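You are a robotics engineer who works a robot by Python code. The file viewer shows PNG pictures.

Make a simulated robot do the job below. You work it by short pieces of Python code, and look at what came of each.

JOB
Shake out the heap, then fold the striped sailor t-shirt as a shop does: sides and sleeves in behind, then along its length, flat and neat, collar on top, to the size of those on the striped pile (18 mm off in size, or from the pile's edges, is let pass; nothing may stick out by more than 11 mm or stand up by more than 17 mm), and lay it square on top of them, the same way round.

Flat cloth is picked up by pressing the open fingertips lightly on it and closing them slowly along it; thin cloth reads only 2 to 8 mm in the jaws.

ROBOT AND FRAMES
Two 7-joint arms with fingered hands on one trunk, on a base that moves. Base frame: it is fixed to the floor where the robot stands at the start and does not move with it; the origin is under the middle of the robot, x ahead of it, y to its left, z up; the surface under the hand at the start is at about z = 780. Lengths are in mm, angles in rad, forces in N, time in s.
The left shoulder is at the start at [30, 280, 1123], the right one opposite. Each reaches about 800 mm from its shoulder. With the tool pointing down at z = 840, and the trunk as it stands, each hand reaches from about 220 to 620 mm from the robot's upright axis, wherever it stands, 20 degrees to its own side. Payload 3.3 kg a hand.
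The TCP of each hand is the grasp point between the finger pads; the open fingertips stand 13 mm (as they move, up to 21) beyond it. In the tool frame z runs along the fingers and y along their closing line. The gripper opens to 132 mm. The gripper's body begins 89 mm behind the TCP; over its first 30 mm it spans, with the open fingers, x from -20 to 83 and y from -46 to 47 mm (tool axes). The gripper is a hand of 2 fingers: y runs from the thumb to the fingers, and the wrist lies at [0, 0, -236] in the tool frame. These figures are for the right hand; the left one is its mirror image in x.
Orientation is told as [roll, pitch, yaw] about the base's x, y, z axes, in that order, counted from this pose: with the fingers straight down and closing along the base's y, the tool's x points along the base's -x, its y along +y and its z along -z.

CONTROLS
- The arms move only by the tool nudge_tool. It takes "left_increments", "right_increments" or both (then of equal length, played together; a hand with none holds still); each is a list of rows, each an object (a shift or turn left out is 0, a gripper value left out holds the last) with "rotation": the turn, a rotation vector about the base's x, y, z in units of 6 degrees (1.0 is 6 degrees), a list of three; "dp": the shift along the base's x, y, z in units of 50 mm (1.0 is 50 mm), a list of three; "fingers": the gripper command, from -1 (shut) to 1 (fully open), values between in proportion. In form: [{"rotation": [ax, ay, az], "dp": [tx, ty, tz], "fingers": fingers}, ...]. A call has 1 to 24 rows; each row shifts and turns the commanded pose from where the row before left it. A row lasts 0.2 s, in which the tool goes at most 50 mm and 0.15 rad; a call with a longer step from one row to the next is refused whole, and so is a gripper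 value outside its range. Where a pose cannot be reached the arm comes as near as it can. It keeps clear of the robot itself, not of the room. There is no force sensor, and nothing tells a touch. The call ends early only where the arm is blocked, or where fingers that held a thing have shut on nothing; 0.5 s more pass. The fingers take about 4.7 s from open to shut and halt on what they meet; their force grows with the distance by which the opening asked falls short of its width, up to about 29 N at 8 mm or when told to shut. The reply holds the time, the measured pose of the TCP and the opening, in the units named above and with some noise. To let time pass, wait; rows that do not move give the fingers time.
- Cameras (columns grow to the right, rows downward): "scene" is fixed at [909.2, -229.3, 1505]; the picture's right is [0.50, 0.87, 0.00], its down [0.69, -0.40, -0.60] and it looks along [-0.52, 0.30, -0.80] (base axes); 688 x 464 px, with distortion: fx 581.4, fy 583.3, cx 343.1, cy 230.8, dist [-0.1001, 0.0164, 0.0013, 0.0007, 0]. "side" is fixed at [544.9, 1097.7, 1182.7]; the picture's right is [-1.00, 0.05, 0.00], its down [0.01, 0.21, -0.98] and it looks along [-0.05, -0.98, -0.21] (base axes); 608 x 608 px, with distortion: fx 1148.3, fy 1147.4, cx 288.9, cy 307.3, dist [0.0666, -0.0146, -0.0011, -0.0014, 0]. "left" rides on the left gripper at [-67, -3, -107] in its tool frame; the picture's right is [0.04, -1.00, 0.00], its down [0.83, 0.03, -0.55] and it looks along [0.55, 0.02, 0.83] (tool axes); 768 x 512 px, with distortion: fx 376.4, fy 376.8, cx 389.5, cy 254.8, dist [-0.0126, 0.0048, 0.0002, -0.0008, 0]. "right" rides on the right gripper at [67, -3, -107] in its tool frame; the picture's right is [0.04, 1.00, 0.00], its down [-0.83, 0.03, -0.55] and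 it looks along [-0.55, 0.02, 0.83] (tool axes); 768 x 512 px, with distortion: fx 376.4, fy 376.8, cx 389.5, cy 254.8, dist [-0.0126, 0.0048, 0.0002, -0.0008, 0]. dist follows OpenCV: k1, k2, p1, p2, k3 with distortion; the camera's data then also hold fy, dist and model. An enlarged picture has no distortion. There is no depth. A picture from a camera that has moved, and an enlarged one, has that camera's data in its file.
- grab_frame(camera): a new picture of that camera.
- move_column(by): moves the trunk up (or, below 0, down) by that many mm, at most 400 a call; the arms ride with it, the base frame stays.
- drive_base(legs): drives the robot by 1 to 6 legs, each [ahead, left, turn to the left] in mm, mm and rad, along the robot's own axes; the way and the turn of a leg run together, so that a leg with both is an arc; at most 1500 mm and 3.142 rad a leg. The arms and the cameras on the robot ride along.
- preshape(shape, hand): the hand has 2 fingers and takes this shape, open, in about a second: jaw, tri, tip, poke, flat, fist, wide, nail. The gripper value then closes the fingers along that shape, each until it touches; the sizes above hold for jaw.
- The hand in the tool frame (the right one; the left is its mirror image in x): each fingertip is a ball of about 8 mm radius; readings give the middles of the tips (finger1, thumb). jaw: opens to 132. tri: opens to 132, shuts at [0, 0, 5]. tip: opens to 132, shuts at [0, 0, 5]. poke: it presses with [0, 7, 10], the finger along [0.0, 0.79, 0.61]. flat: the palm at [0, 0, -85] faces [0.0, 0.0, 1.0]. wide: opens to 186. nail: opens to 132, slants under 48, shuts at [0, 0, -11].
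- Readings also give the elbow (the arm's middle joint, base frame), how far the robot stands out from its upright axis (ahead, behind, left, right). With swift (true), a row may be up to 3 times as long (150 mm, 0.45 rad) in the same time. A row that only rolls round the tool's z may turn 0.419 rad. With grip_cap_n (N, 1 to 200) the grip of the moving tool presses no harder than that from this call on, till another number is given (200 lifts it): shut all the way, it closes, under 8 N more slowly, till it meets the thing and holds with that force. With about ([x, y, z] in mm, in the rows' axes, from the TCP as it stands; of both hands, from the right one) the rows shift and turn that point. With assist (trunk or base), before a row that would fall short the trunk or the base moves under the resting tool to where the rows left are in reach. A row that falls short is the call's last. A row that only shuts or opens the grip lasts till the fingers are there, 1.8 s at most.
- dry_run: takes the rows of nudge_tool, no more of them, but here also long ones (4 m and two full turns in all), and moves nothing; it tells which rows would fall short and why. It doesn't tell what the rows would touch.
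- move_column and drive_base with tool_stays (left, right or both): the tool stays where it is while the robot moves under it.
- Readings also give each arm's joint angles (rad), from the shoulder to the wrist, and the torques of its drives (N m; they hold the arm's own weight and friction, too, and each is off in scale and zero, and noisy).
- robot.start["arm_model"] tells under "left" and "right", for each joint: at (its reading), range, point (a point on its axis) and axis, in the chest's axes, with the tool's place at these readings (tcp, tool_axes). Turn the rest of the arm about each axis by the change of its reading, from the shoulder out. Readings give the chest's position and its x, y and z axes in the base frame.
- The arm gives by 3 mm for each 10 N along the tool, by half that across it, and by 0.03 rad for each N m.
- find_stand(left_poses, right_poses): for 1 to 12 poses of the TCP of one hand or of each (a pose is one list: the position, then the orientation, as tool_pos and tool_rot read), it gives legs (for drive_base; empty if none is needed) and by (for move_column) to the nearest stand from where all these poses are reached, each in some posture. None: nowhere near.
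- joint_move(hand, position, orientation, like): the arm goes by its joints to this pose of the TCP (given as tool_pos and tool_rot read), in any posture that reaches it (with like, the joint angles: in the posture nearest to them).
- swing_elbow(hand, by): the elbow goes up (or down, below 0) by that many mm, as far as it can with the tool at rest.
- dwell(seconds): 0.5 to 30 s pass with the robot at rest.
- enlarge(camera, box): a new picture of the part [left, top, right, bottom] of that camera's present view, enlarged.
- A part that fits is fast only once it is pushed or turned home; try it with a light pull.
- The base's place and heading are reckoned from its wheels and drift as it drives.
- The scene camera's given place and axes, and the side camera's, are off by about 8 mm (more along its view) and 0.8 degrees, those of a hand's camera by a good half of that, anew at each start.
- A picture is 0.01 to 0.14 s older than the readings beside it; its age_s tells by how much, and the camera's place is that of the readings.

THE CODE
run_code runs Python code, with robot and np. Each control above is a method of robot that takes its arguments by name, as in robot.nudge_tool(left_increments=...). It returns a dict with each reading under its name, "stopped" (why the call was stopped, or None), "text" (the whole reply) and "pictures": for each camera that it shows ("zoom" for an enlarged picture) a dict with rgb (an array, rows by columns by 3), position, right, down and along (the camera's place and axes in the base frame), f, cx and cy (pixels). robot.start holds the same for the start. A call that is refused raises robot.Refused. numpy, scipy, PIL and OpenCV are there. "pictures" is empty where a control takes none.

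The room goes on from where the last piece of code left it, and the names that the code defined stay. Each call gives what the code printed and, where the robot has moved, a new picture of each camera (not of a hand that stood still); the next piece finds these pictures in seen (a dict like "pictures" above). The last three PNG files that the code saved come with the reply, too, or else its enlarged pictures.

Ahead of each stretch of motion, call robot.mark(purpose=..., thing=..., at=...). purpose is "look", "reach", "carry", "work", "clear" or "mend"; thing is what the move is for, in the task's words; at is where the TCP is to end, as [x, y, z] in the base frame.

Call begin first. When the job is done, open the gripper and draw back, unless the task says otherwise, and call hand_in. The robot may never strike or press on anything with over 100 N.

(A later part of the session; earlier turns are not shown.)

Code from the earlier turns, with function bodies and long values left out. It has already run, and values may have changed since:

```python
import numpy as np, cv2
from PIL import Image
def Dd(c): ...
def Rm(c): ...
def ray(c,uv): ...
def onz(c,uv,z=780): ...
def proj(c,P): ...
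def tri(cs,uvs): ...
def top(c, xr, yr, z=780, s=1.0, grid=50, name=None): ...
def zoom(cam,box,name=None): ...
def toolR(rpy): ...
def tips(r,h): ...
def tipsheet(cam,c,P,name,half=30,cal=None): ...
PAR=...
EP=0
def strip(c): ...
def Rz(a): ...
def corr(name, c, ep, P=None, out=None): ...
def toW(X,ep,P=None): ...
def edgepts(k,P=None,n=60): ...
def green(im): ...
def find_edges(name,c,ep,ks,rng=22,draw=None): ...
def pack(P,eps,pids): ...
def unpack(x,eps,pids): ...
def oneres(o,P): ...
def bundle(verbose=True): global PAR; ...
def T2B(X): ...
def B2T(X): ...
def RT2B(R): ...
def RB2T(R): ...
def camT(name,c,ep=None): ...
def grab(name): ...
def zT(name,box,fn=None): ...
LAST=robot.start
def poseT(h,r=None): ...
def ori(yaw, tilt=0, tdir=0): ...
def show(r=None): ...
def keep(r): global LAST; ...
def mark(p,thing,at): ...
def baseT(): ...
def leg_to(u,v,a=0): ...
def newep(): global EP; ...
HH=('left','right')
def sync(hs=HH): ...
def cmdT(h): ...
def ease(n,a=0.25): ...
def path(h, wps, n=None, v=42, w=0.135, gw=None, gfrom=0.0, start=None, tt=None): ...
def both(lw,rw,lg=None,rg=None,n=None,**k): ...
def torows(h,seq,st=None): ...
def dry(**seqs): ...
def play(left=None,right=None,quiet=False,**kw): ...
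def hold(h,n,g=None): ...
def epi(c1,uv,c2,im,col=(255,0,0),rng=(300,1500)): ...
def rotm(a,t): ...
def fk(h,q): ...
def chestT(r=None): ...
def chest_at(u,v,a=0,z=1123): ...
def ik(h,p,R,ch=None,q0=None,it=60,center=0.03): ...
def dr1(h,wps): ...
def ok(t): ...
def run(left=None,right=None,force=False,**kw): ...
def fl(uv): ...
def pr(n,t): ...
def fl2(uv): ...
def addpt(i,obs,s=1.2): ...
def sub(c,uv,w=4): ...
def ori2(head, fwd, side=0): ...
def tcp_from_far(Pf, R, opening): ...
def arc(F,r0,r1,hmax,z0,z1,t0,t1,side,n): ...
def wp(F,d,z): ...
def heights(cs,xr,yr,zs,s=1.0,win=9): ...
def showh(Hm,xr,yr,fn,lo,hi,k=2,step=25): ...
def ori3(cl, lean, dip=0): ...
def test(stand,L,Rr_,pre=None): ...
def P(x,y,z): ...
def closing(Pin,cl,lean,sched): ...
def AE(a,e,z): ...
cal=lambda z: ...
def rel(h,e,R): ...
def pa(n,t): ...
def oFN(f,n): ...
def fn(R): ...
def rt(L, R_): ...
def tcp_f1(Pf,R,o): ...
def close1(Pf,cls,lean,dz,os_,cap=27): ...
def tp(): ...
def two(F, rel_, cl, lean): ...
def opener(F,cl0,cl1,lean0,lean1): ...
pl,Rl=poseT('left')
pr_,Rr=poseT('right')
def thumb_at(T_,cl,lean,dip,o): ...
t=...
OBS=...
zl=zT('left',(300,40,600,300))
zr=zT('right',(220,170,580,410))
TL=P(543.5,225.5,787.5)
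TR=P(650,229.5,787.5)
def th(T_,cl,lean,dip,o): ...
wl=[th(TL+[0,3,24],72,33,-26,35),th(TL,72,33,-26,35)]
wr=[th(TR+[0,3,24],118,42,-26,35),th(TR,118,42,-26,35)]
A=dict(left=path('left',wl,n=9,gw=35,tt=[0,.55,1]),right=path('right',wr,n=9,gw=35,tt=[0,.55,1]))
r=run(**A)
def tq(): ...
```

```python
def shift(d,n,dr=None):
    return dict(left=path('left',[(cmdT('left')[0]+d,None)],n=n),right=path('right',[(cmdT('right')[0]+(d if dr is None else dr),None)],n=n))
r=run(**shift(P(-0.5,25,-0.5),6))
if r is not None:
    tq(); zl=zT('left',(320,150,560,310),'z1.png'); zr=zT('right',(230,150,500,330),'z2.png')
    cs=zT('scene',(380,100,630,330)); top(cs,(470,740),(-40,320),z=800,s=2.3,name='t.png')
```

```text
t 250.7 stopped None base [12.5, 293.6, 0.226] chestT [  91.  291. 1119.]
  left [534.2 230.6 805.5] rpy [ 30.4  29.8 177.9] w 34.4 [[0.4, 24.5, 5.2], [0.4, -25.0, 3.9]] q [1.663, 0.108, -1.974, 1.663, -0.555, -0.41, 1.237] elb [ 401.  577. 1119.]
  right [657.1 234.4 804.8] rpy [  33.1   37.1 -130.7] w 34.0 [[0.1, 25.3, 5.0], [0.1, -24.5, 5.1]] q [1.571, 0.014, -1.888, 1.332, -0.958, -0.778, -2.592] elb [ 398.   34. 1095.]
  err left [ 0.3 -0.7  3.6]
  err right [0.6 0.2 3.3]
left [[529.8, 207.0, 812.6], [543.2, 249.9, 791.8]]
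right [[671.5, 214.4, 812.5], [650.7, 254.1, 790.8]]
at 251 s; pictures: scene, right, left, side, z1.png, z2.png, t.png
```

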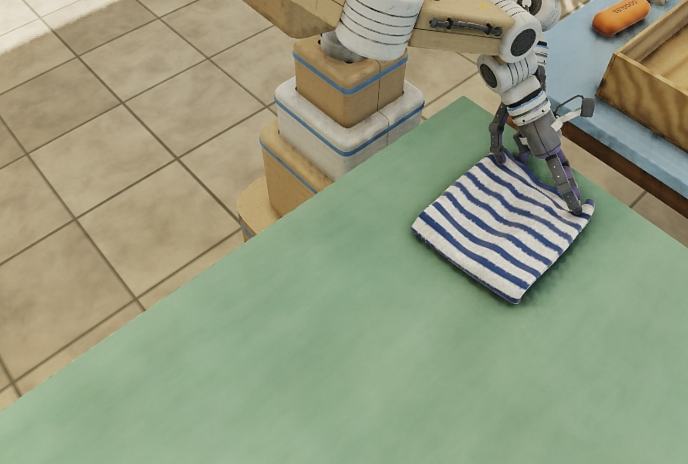

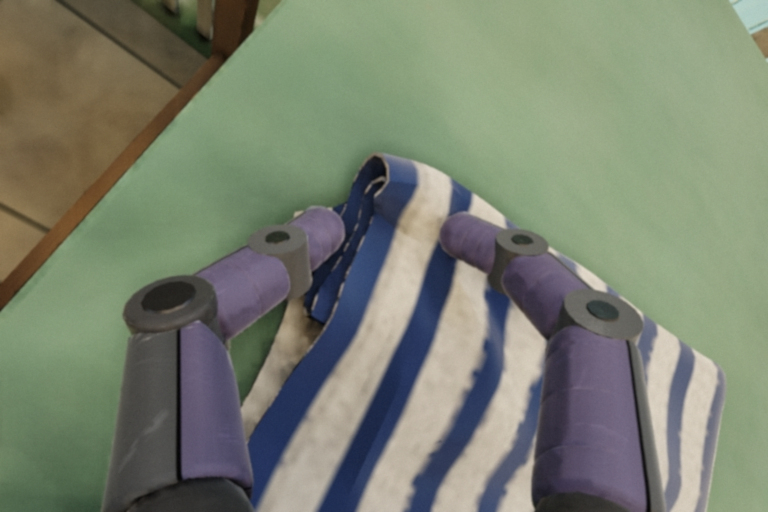

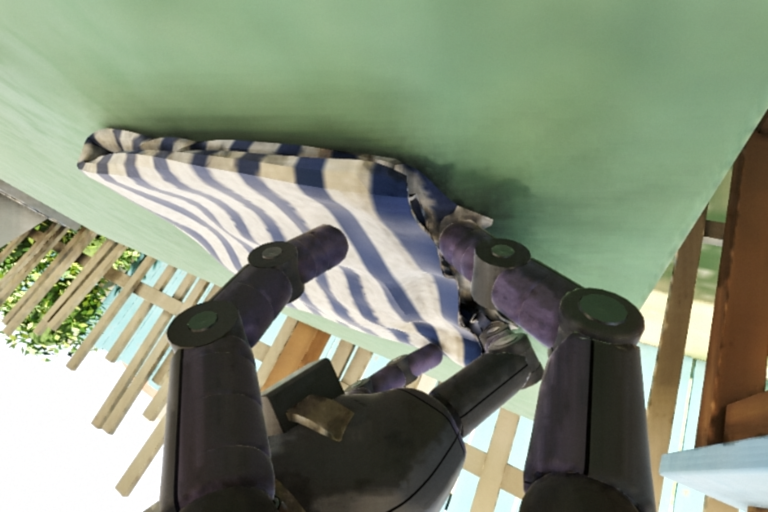

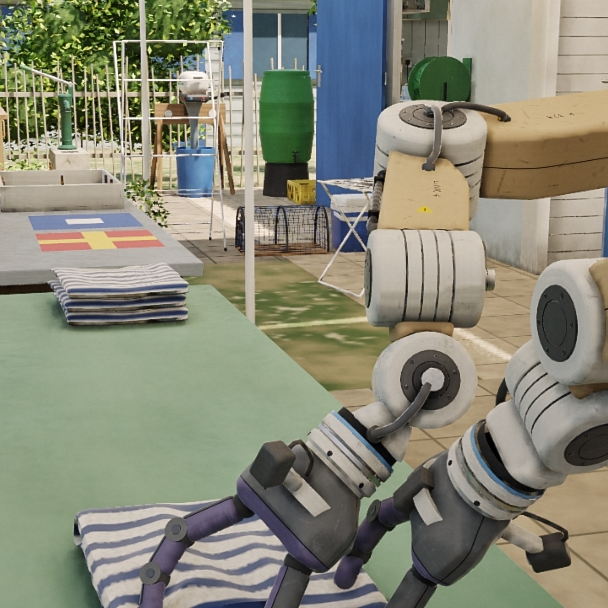

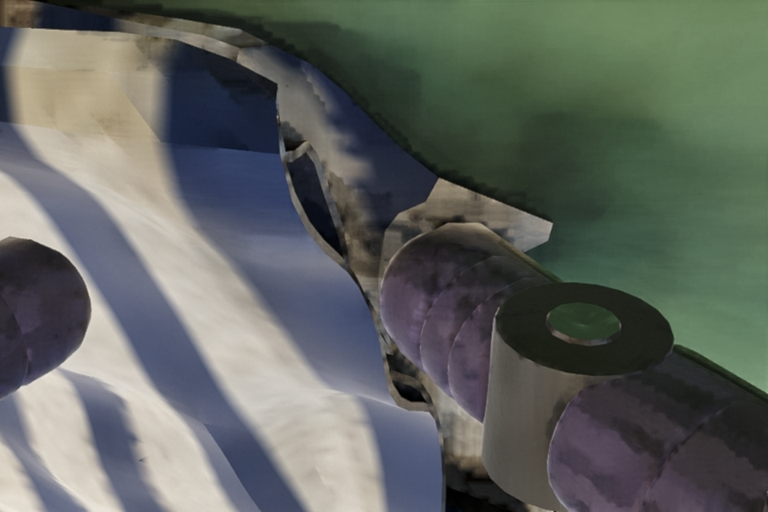

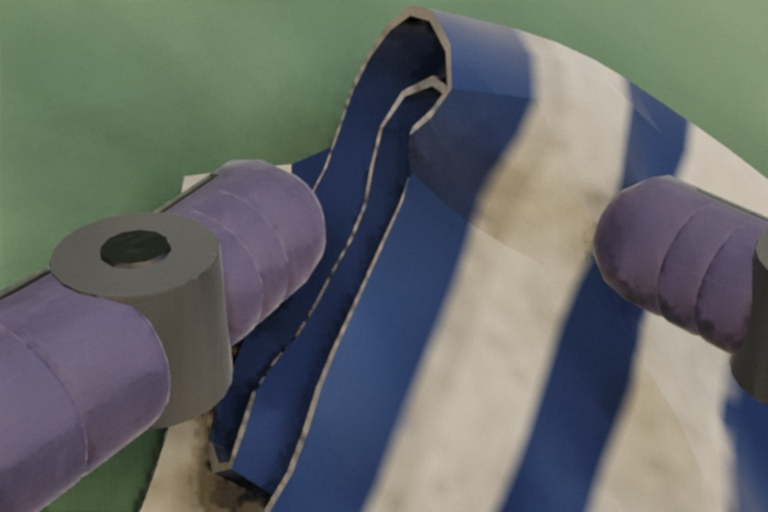

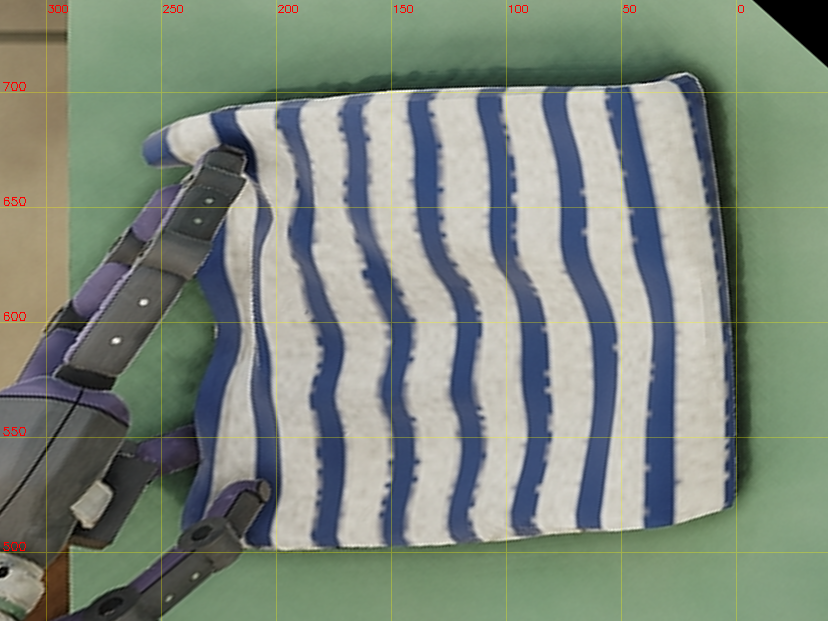

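```python
TL=P(543,250.5,787);TR=P(649.5,254.5,787)
def seq(T0,cl,lean,steps):
    out=[]
    for dv,o,dz in steps:
        d=-np.degrees(np.arcsin(dz/(o+16))); R=ori3(cl,lean,d); out.append((tcp_from_far(T0+[-0.02*dv,dv,0],R,o),R,o))
    return out
st=[(2,35,19),(6,35,15),(11,35,12.5),(17,39,12.5),(23,43,12.5),(29,47,12.5),(35,47,12.5),(41,47,12.5),(46,47,12.5),(49,47,12.5)]
r=run(left=seq(TL,72,33,st),right=seq(TR,118,42,st))
if r is not None:
    tq(); zl=zT('left',(240,130,560,340),'z1.png'); zr=zT('right',(230,130,560,350),'z2.png')
    cs=zT('scene',(410,70,660,310)); top(cs,(470,740),(20,360),z=800,s=2.3,name='t.png')
```

```text
t 253.2 stopped None base [12.5, 293.7, 0.226] chestT [  92.  291. 1119.]
  left [530.1 272.4 798.5] rpy [ 13.7  32.4 169.5] w 30.0 [[0.1, 18.0, 4.2], [0.2, -22.4, 3.2]] q [1.756, 0.028, -2.007, 1.719, -0.812, -0.463, 1.36] elb [ 398.  554. 1145.]
  right [659.9 276.3 798.1] rpy [  15.2   40.9 -142. ] w 28.1 [[-0.2, 18.2, 4.4], [0.3, -21.2, 3.6]] q [1.543, 0.021, -1.827, 1.239, -0.806, -0.59, -2.628] elb [ 397.   32. 1088.]
  err left [-0.   0.6  1.1]
  err right [0.2 1.  1.2]
left [[526.7, 254.2, 798.7], [538.6, 292.2, 791.5]]
right [[671.0, 261.3, 798.4], [652.7, 295.5, 791.5]]
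at 253 s; pictures: scene, right, left, side, z1.png, z2.png, t.png
```

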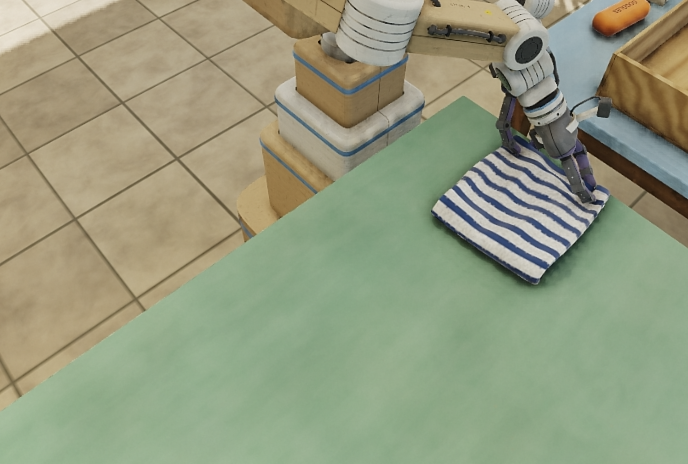

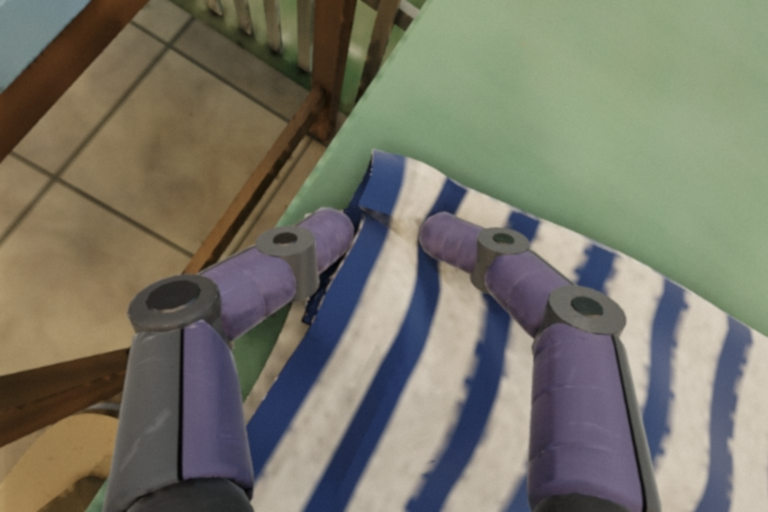

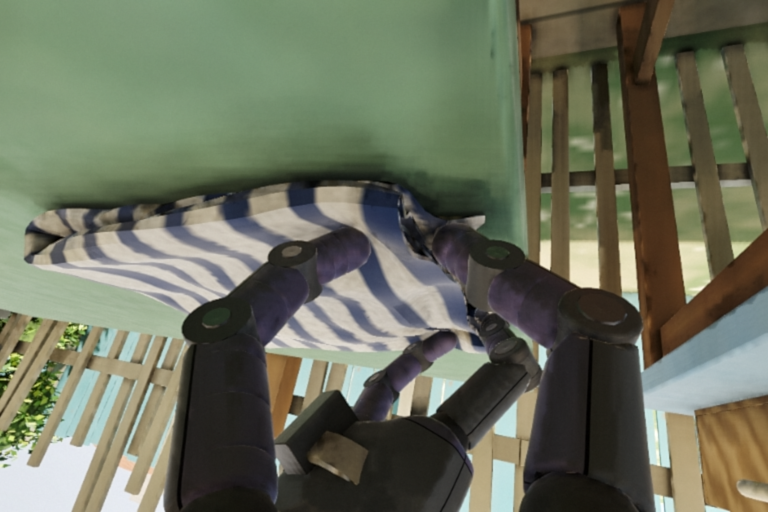

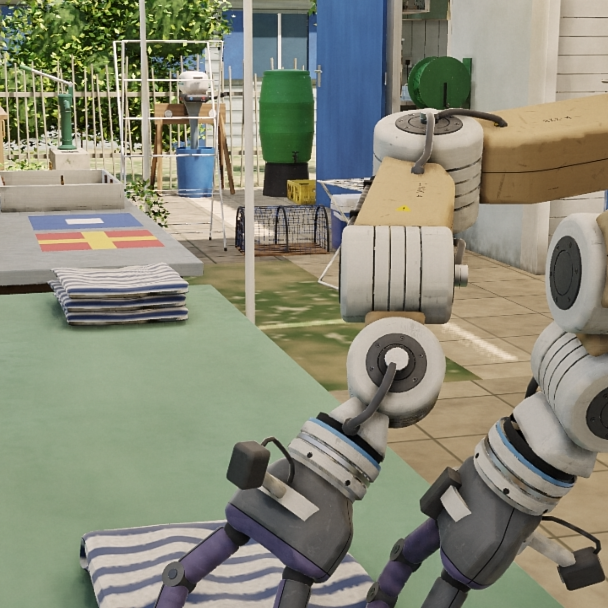

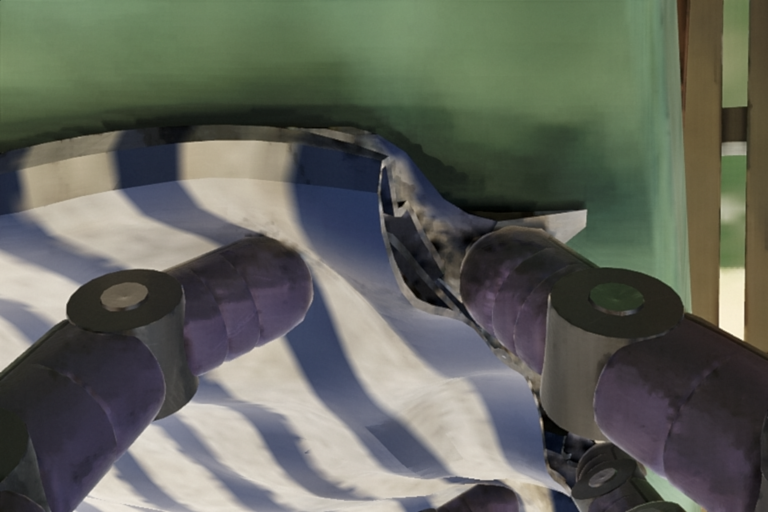

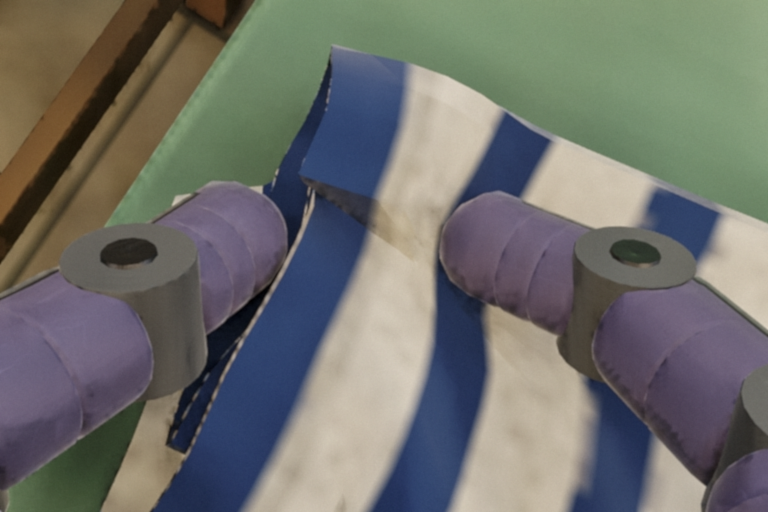

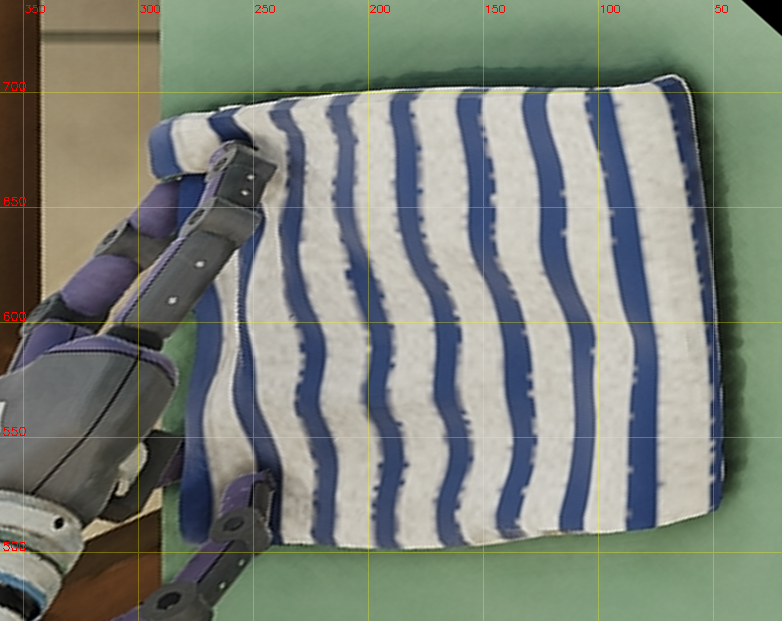

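```python
print(LAST['text'][:1500])
S=seq(TL,72,33,st); print([g for _,_,g in S])
```

```text
time: 253.2
left_tool_pos: [457.0, 380.5, 798.5]
left_tool_rot: [0.239, 0.565, -3.098]
left_grip_width: 30.0
left_shape: jaw
left_fingertips: [[0.1, 18.0, 4.2], [0.2, -22.4, 3.2]]
left_joint angles: [1.756, 0.028, -2.007, 1.719, -0.812, -0.463, 1.36]
left_joint torques: [12.64, 1.13, 3.79, 0.57, 0.0, 0.17, 0.11]
left_elbow: [265.0, 625.0, 1145.0]
right_tool_pos: [582.5, 413.6, 798.1]
right_tool_rot: [0.265, 0.714, -2.251]
right_grip_width: 28.1
right_shape: jaw
right_fingertips: [[-0.2, 18.2, 4.4], [0.3, -21.2, 3.6]]
right_joint angles: [1.543, 0.021, -1.827, 1.239, -0.806, -0.59, -2.628]
right_joint torques: [13.44, -0.97, 4.88, -0.54, 0.79, -0.09, -0.08]
right_elbow: [382.0, 116.0, 1088.0]
left joints allow a turn about the tool's z of: [2.269, -1.92]
right joints allow a turn about the tool's z of: [4.538, -0.873]
trunk travel left (down, up): [-401.0, 360.0]
robot x, y, heading: [12.5, 293.7, 0.226]
stands out: [610.0, 300.0, 340.0, 340.0]
chest position: [26.0, 299.7, 1118.7]
chest axes: [[0.9729, 0.2242, -0.0558], [-0.2246, 0.9745, 0.0001], [0.0544, 0.0125, 0.9984]]
[35, 35, 35, 39, 43, 47, 47, 47, 47, 47]
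at 253 s; pictures: none, as the robot has not moved
```

```python
zl=zT('left',(240,130,560,340)); zr=zT('right',(230,130,560,350))
pa('near collar',onz(zl,[(586,210)],784)[0]); pa('near shoulder',onz(zl,[(378,132)],786)[0]); pa('near hem corner',onz(zl,[(385,160)],792)[0])
pa('far collar',onz(zr,[(175,197)],785)[0]); pa('far flap',onz(zr,[(272,185)],789)[0]); pa('far top',onz(zr,[(290,255)],793)[0]); pa('far tip',onz(zr,[(332,46)],803)[0])
b=baseT()
for dl,dr in[(-32,-32),(-40,-36),(-45,-40),(-50,-45)]:
  for cr,lr in[(118,46),(124,48)]:
    L=[th(P(545,342,766),72,36,-30,66),th(P(540,325,766),72,36,-32,62),th(P(531,300,796),72,36,dl,2)]
    R_=[th(P(642,342,766),cr,lr,-30,66),th(P(651,325,766),cr,lr,-32,62),th(P(664,300,796),cr,lr,dr,2)]
    print(dl,dr,cr,test(b[:2],L,R_)[:300])
```

```text
near collar            [530.6 301.4 784. ] a 254.0 e 554.7 
near shoulder          [506.4 277.7 786. ] a 232.5 e 528.5 
near hem corner        [504.2 280.5 792. ] a 235.5 e 526.5 
far collar             [654.2 305.  785. ] a 246.9 e 678.1 
far flap               [662.9 293.2 789. ] a 234.4 e 685.8 
far top                [654.  285.4 793. ] a 227.4 e 676.2 
far tip                [681.2 295.9 803. ] a 235.4 e 704.2 
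-32 -32 118 every row is in reach
-32 -32 124 every row is in reach
-40 -36 118 every row is in reach
-40 -36 124 every row is in reach
-45 -40 118 every row is in reach
-45 -40 124 every row is in reach
-50 -45 118 left hand would fall short: row 3 (row 3: the arm would meet the other arm; short by 5.0 mm and 0.105 rad; another posture of the arm reaches the last pose; with assist the robot looks for a place from which the rows are in reach) | right hand would fall short: row 3 (row 3: the arm would meet the r
-50 -45 124 left hand would fall short: row 3 (row 3: the arm would meet the other arm; short by 4.0 mm and 0.087 rad; another posture of the arm reaches the last pose; with assist the robot looks for a place from which the rows are in reach)
at 253 s; pictures: scene, side, 561_zoom.png, 562_zoom.png
```

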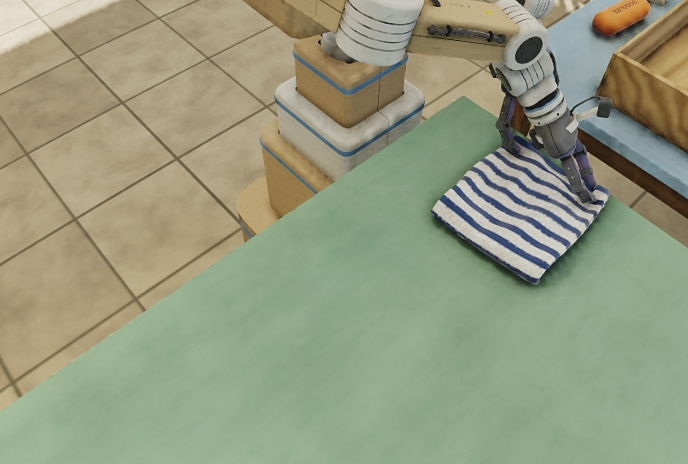

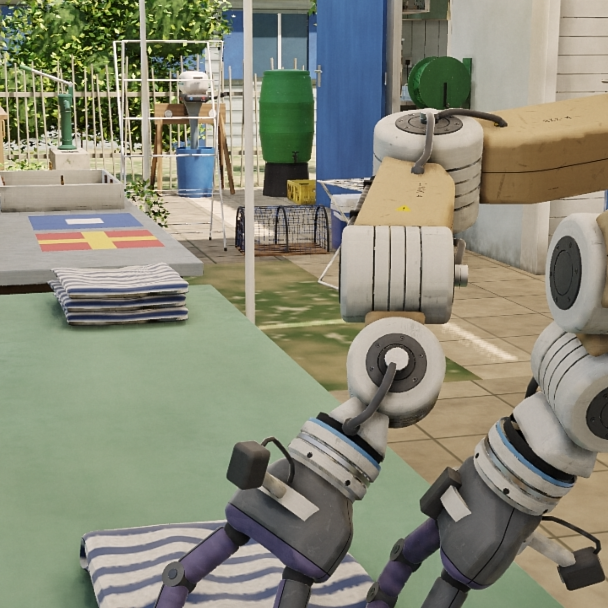

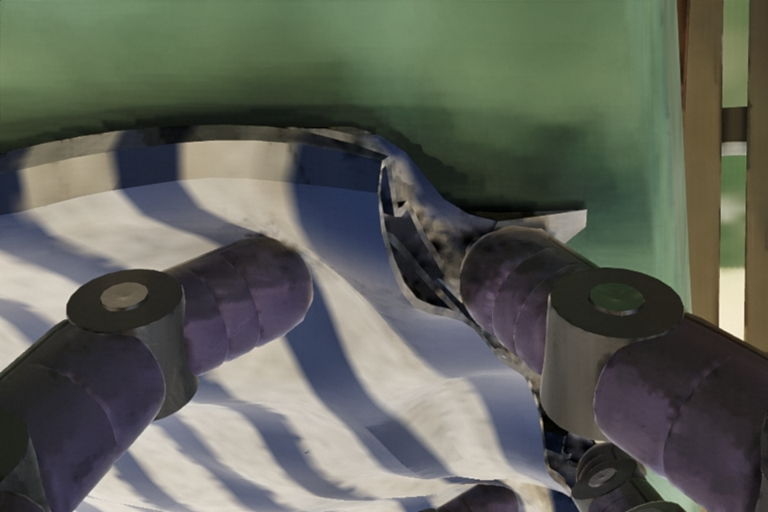

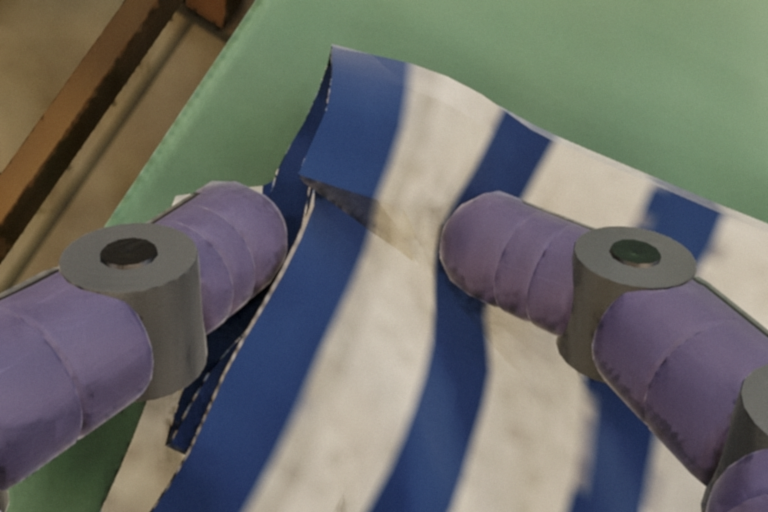

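```python
S=shift(P(0,32,-1),7)
pl=S['left'][-1]; pr_=S['right'][-1]
hl=th(P(545,347,803),72,36,-24,62); hr=th(P(644,350,803),118,45,-24,62)
SL=S['left']+path('left',[(pl[0]+[0,0,14],pl[1]),(hl[0]*0.6+pl[0]*0.4+[0,0,12],ori3(72,35,-17)),hl],n=8,start=pl[:2],gw=62,gfrom=0.3,tt=[0,.35,.7,1])
SR=S['right']+path('right',[(pr_[0]+[0,0,14],pr_[1]),(hr[0]*0.6+pr_[0]*0.4+[0,0,12],ori3(118,44,-17)),hr],n=8,start=pr_[:2],gw=62,gfrom=0.3,tt=[0,.35,.7,1])
for p,R,g in SL: print(p.round(1),g)
r=run(left=SL,right=SR)
if r is not None:
    tq(); zl=zT('left',(280,100,580,300),'z1.png'); zr=zT('right',(230,150,560,370),'z2.png')
    cs=zT('scene',(430,50,680,290),'z3.png')
```

```text
[530.1 274.1 797.3] None
[530.1 279.6 797.1] None
[530.1 285.  796.9] None
[530.1 290.5 796.8] None
[530.1 295.9 796.6] None
[530.1 301.4 796.4] None
[530.1 303.8 796.4] None
[530.1 303.8 798.8] None
[530.1 303.8 804.3] None
[530.1 303.8 810.3] None
[530.4 305.9 817.7] 62
[530.9 309.9 823.6] 62
[531.3 312.6 824. ] 62
[531.6 314.7 823.3] 62
[531.7 315.6 822.6] 62
t 257.3 stopped None base [12.4, 293.7, 0.226] chestT [  93.  292. 1118.]
  left [532.1 317.  822. ] rpy [ 28.6  32.4 178.3] w 61.0 [[-0.5, 39.2, 6.7], [0.4, -38.9, 5.7]] q [1.738, 0.374, -2.014, 1.937, -0.543, -0.487, 1.185] elb [ 387.  654. 1138.]
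  right [657.4 319.7 821.6] rpy [  32.2   40.1 -129.9] w 61.4 [[-0.2, 38.5, 4.7], [-0.4, -39.1, 4.9]] q [1.573, -0.223, -1.869, 1.087, -0.941, -0.723, -2.599] elb [ 385.  101. 1095.]
  err left [ 0.3  1.4 -0.6]
  err right [ 0.5  1.6 -0.5]
left [[523.6, 279.6, 832.6], [546.0, 348.0, 802.3]]
right [[677.4, 288.9, 834.1], [644.1, 351.4, 802.2]]
at 257 s; pictures: scene, right, left, side, z1.png, z2.png, z3.png
```

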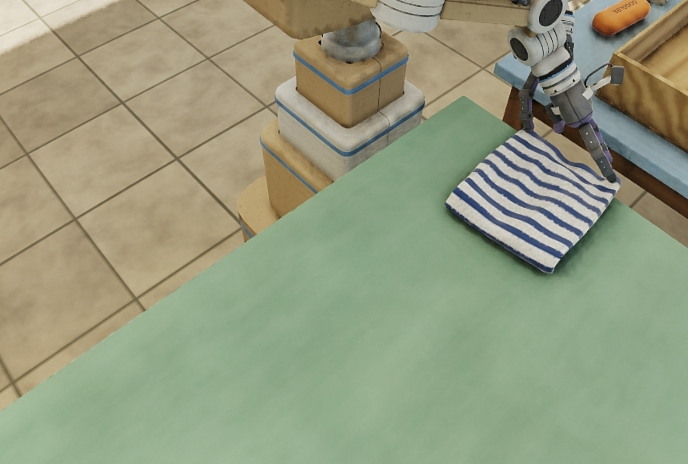

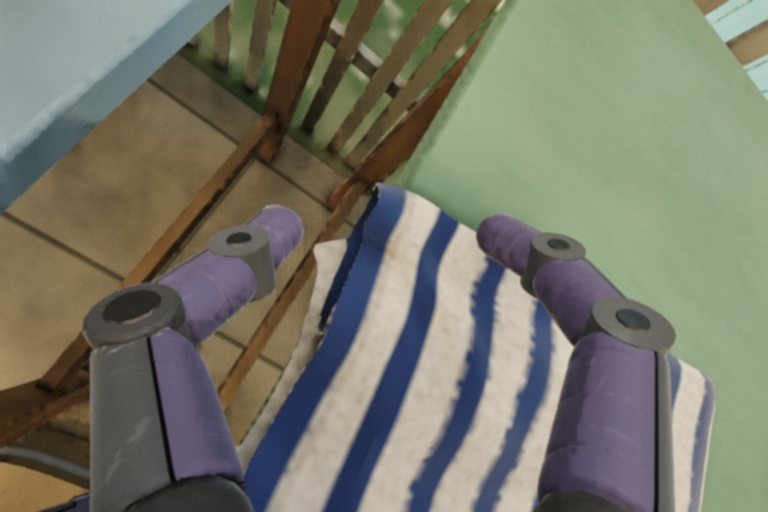

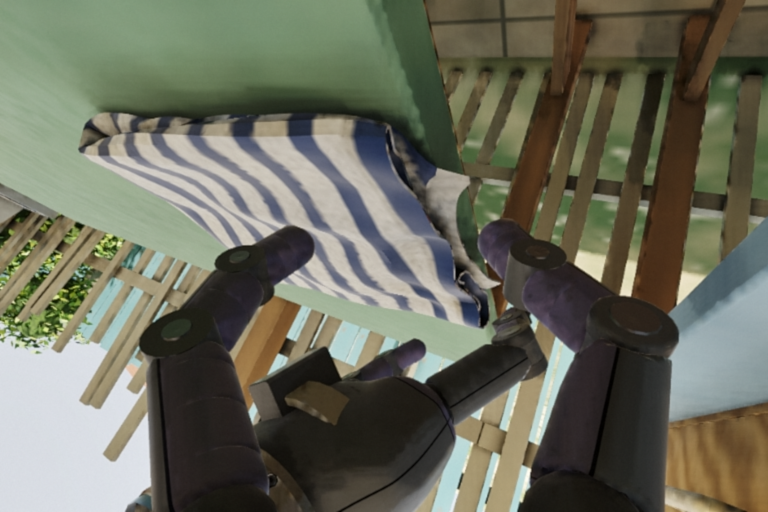

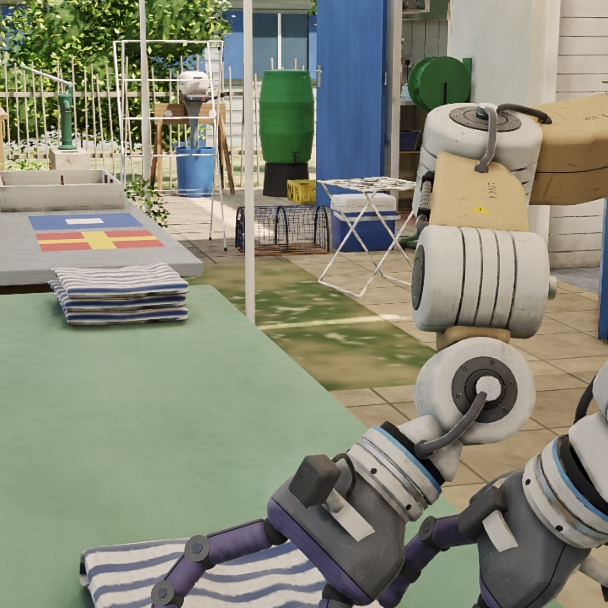

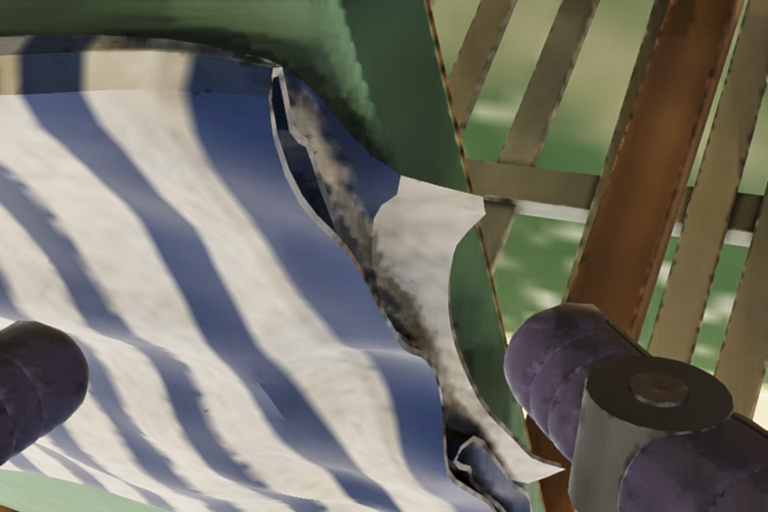

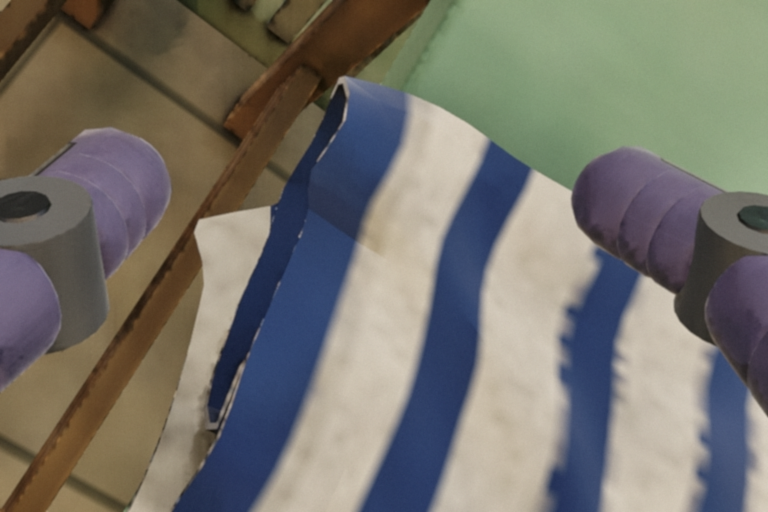

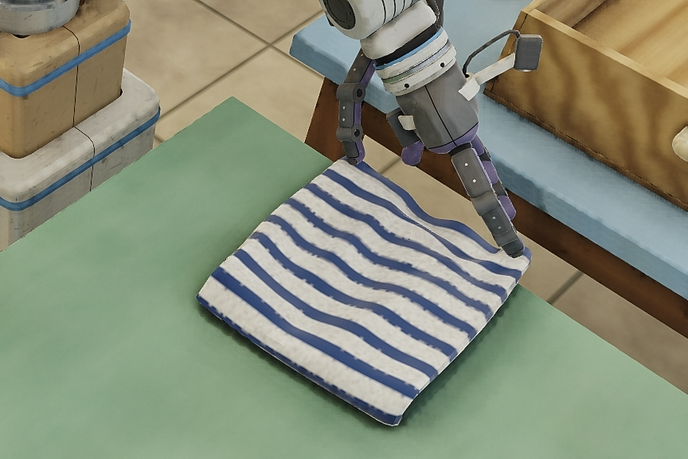

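```python
pa('far collar',tri([zl,zr],[(565,468),(197,220)]))
pa('far flap end',tri([zl,zr],[(472,436),(209,422)]))
for zz in(776,780,784): pa('near collar',onz(zl,[(483,198)],zz)[0])
pa('near rib seam',onz(zl,[(402,175)],782)[0]); pa('near hem corner',onz(zl,[(277,66)],791)[0]); pa('near hem top',onz(zl,[(272,95)],798)[0]);pa('near hem mid',onz(zl,[(365,275)],790)[0])
pa('far flap',onz(zr,[(273,208)],786)[0]); pa('far top',onz(zr,[(300,230)],792)[0]); pa('far tip',tri([zr,cs],[(343,78),(529,250)]))
for uv in[(345,10),(372,120)]: pa('table edge L',onz(zl,[uv],779)[0])
for uv in[(428,5),(500,320)]: pa('table under L',onz(zl,[uv],745)[0])
for uv in[(455,3),(408,85)]: pa('table edge R',onz(zr,[uv],779)[0])
top(cs,(470,740),(50,380),z=797,s=2.3,name='t.png');
```

```text
far collar             [654.2 333.6 777.6] a 275.4 e 680.6 [0.6 0.6]
far flap end           [623.3 315.8 787.3] a 260.3 e 648.2 [0.4 0.4]
near collar            [546.2 326.1 776. ] a 277.3 e 572.4 
near collar            [540.5 328.2 780. ] a 279.9 e 566.9 
near collar            [534.9 330.4 784. ] a 282.5 e 561.5 
near rib seam          [534.6 316.6 782. ] a 268.8 e 560.0 
near hem corner        [502.6 309.7 791. ] a 264.7 e 527.6 
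near hem top           [499.9 313.1 798. ] a 268.3 e 525.1 
near hem mid           [553.5 308.3 790. ] a 258.9 e 578.1 
far flap               [661.6 324.8 786. ] a 266.0 e 687.3 
far top                [658.9 319.7 792. ] a 261.1 e 684.1 
far tip                [682.1 328.8 801.9] a 268.2 e 707.9 [0.7 0.7]
table edge L           [504.5 314.  779. ] a 268.9 e 529.8 
table edge L           [526.  312.4 779. ] a 265.4 e 551.1 
table under L          [536.  307.4 745. ] a 259.5 e 560.6 
table under L          [643.7 306.8 745. ] a 249.5 e 667.8 
table edge R           [728.8 313.  779. ] a 248.3 e 753.1 
table edge R           [704.5 312.8 779. ] a 250.3 e 728.9
at 257 s; pictures: t.png
```

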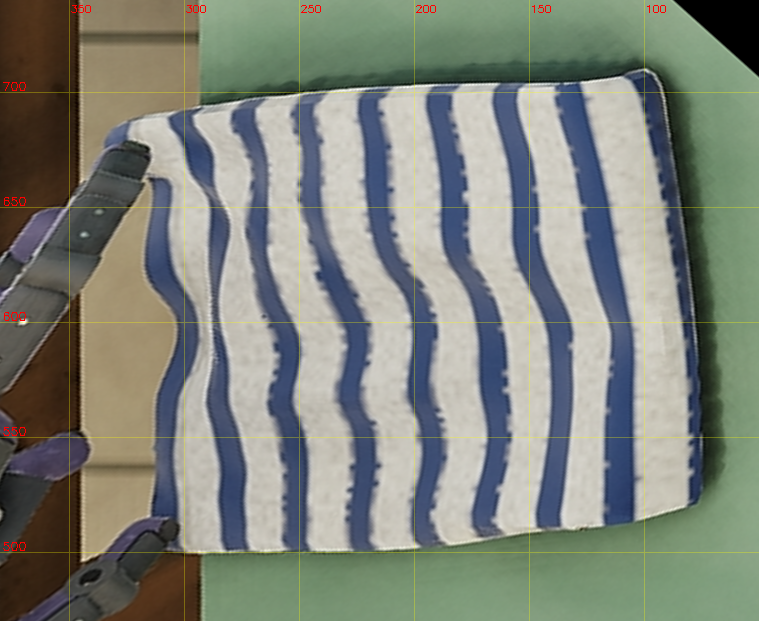

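```python
EV=312.5
def scoop(u0,u1,wend,cl,lean,wstart):
    W=[(wstart,796,-27,62),(wstart-1,785,-31,62),(wstart-2,773,-34,62),(wstart-7,766.5,-35,62),(20,765.5,-35,62),(12,766,-35,62),(9.5,770,-35,58),(9.5,777,-35,52.5),(9.3,783,-35,47),(7,788,-35,41.5),(2.5,792,-35,36)]
    for f in(0.3,0.6,0.87,1): W.append((2.5+(wend-2.5)*f,792+3.5*min(1,f*1.6),-35,32))
    out=[]
    for w,z,d,o in W:
        u=np.interp(w,[wend,9.3,wstart],[u1,u0,cmd_u]); p,R=th(P(u,EV+w,z),cl,lean,d,o); out.append((p,R,o))
    return out
cmd_u=545; SL=scoop(542,531.5,-15,72,36,34)
cmd_u=644; SR=scoop(651.5,663,-5,118,45,38)
mark('reach','striped sailor t-shirt: under the shoulders of the folded package',(SL[-1][0]+SR[-1][0])/2)
r=run(left=SL,right=SR)
if r is not None:
    tq(); zl=zT('left',(260,130,560,330),'z1.png'); zr=zT('right',(230,130,560,350),'z2.png')
    cs=zT('scene',(430,50,680,290),'z3.png')
```

```text
NOT RUN: right hand would fall short: row 3 (row 3: the arm would meet the robot's body; short by 10.0 mm and 0.052 rad; the last pose is in reach with the trunk moved by -50.0 mm; with assist the robot looks for a place from which the rows are in reach)
left fingertips at the last pose, as now bent (base frame): [[449.0, 355.0, 830.0], [454.0, 419.0, 786.0]]
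right fingertips at the last pose, as now bent (base frame): [[612.0, 407.0, 831.0], [571.0, 455.0, 787.0]]
at 257 s; pictures: scene, side
```

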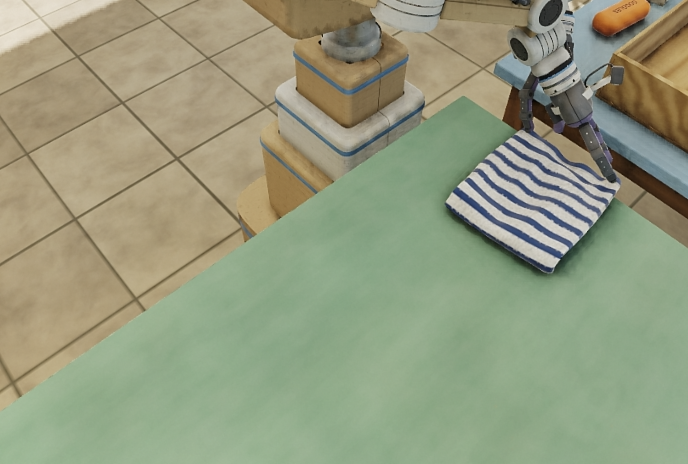

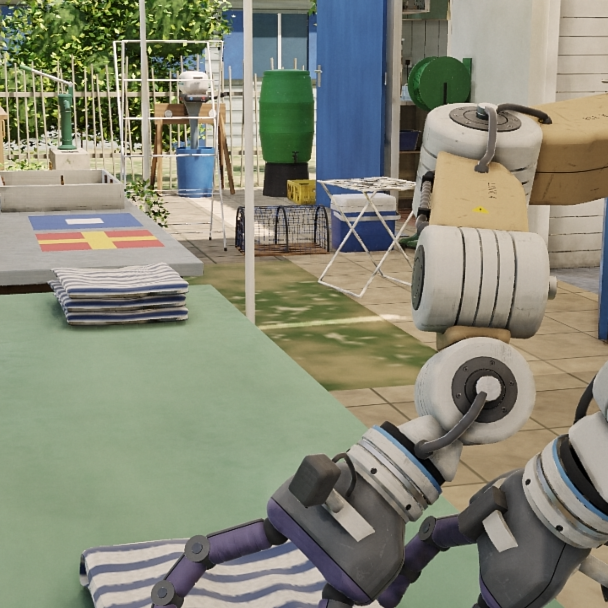

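```python
def scoop(u0,u1,wend,cls,lean,wstart,cmd_u):
    W=[(wstart,796,-26,62),(wstart-1,785,-29,62),(wstart-2,773,-32,62),(wstart-7,766.5,-34,62),(20,765.5,-35,62),(12,766,-35,62),(9.5,770,-35,58),(9.5,777,-35,52.5),(9.3,783,-35,47),(7,788,-35,41.5),(2.5,792,-35,36)]
    for f in(0.3,0.6,0.87,1): W.append((2.5+(wend-2.5)*f,792+3.5*min(1,f*1.6),-35,32))
    out=[]
    for i,(w,z,d,o) in enumerate(W):
        cl=np.interp(i,[-1,2,5,12],cls)
        u=np.interp(w,[wend,9.3,wstart],[u1,u0,cmd_u]); p,R=th(P(u,EV+w,z),cl,lean,d,o); out.append((p,R,o))
    return out
SL=scoop(542,531.5,-15,[72]*4,36,34,545); SR=scoop(651.5,663,-5,[118,124,124,120],46,37,647)
r=run(left=SL,right=SR)
if r is not None:
    tq(); zl=zT('left',(260,130,560,330),'z1.png'); zr=zT('right',(230,130,560,350),'z2.png')
    cs=zT('scene',(430,50,680,290),'z3.png')
```

```text
t 261.5 stopped None base [12.5, 293.7, 0.226] chestT [  93.  295. 1118.]
  left [529.  296.5 809.6] rpy [  38.9   29.3 -175.4] w 35.5 [[0.7, 24.3, 4.7], [0.2, -31.0, 5.8]] q [1.616, 0.408, -1.998, 1.89, -0.363, -0.471, 1.096] elb [ 385.  663. 1104.]
  right [669.4 291.5 812. ] rpy [  45.1   35.8 -119. ] w 32.9 [[-0.3, 23.6, 5.0], [-0.4, -25.4, 4.6]] q [1.573, -0.209, -2.005, 1.129, -0.902, -0.808, -2.658] elb [ 386.   96. 1092.]
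  err left [ 5.7 14.5 -3. ]
  err right [ 0.7  1.1 -0.1]
left [[525.8, 274.3, 820.1], [539.2, 317.8, 788.8]]
right [[683.2, 274.7, 822.5], [662.5, 309.2, 794.5]]
at 262 s; pictures: scene, right, left, side, z1.png, z2.png, z3.png
```

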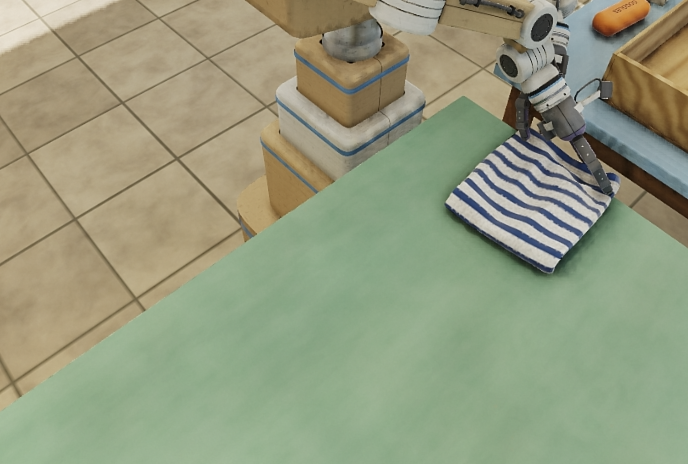

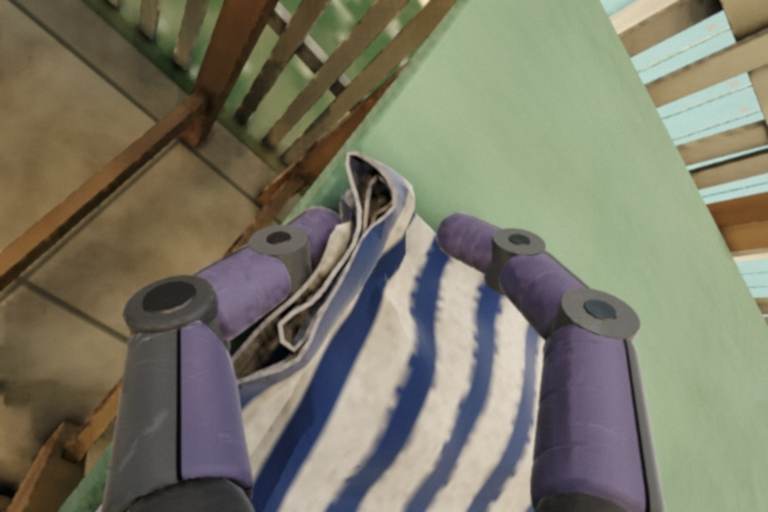

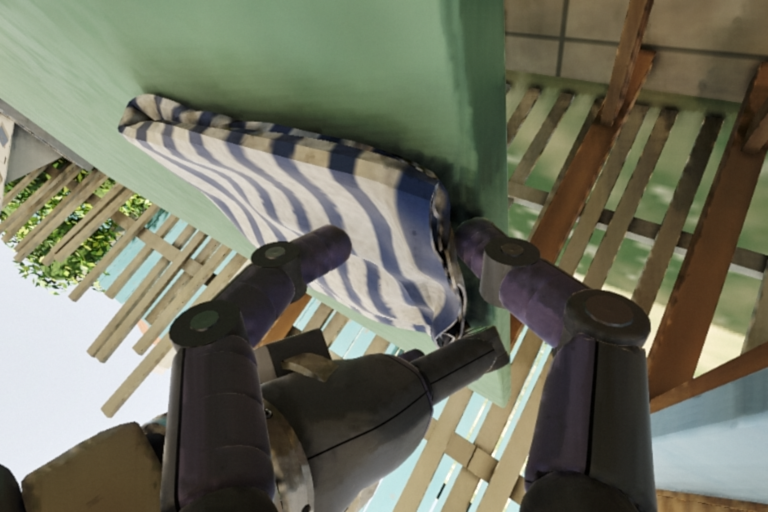

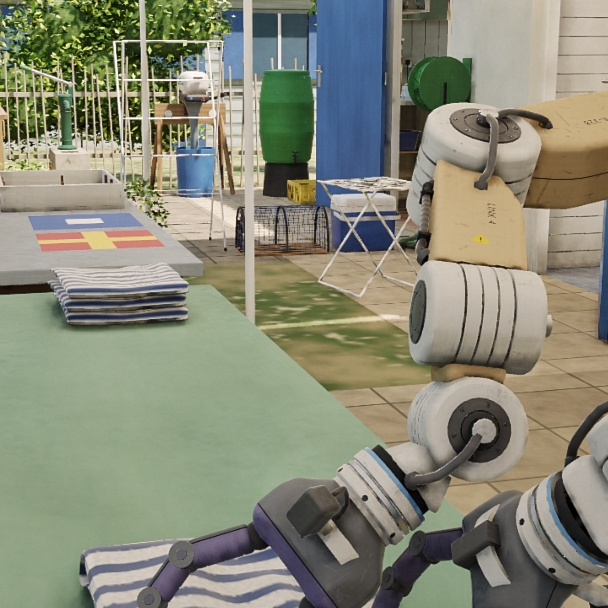

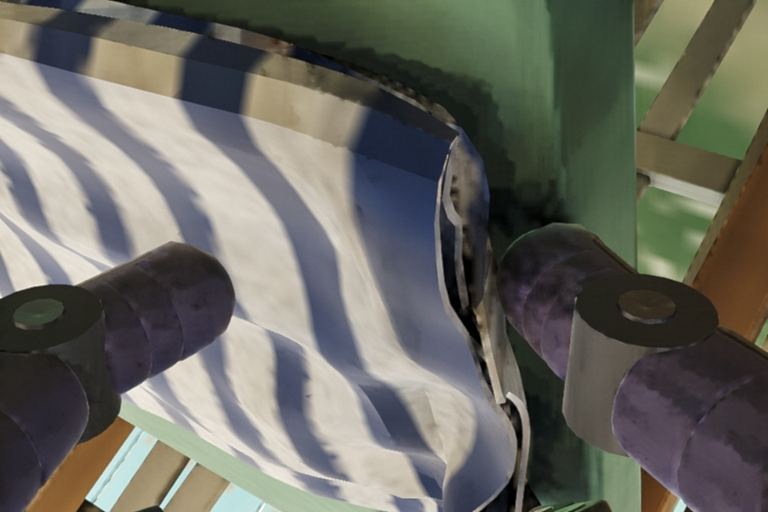

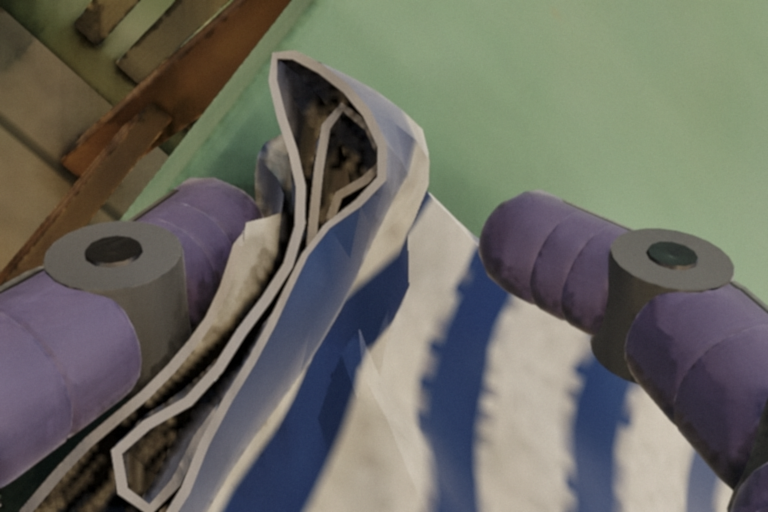

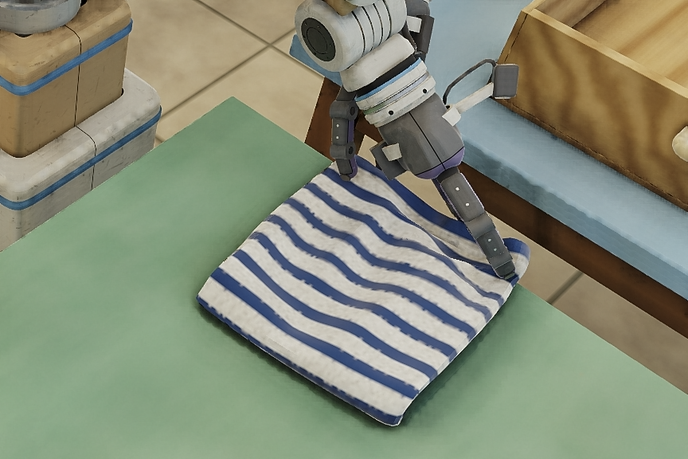

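```python
z1=zT('left',(400,190,530,280),'z1.png'); z2=zT('left',(400,280,530,370),'z2.png'); z3=zT('right',(270,170,400,300),'z3.png')
print(LAST['left_joint torques'],LAST['right_joint torques'])
```

```text
[11.52, -11.56, 10.76, 6.83, 5.43, 3.6, 0.29] [14.77, 0.23, 4.77, -1.27, 0.37, -0.66, 0.01]
at 262 s; pictures: z1.png, z2.png, z3.png
```

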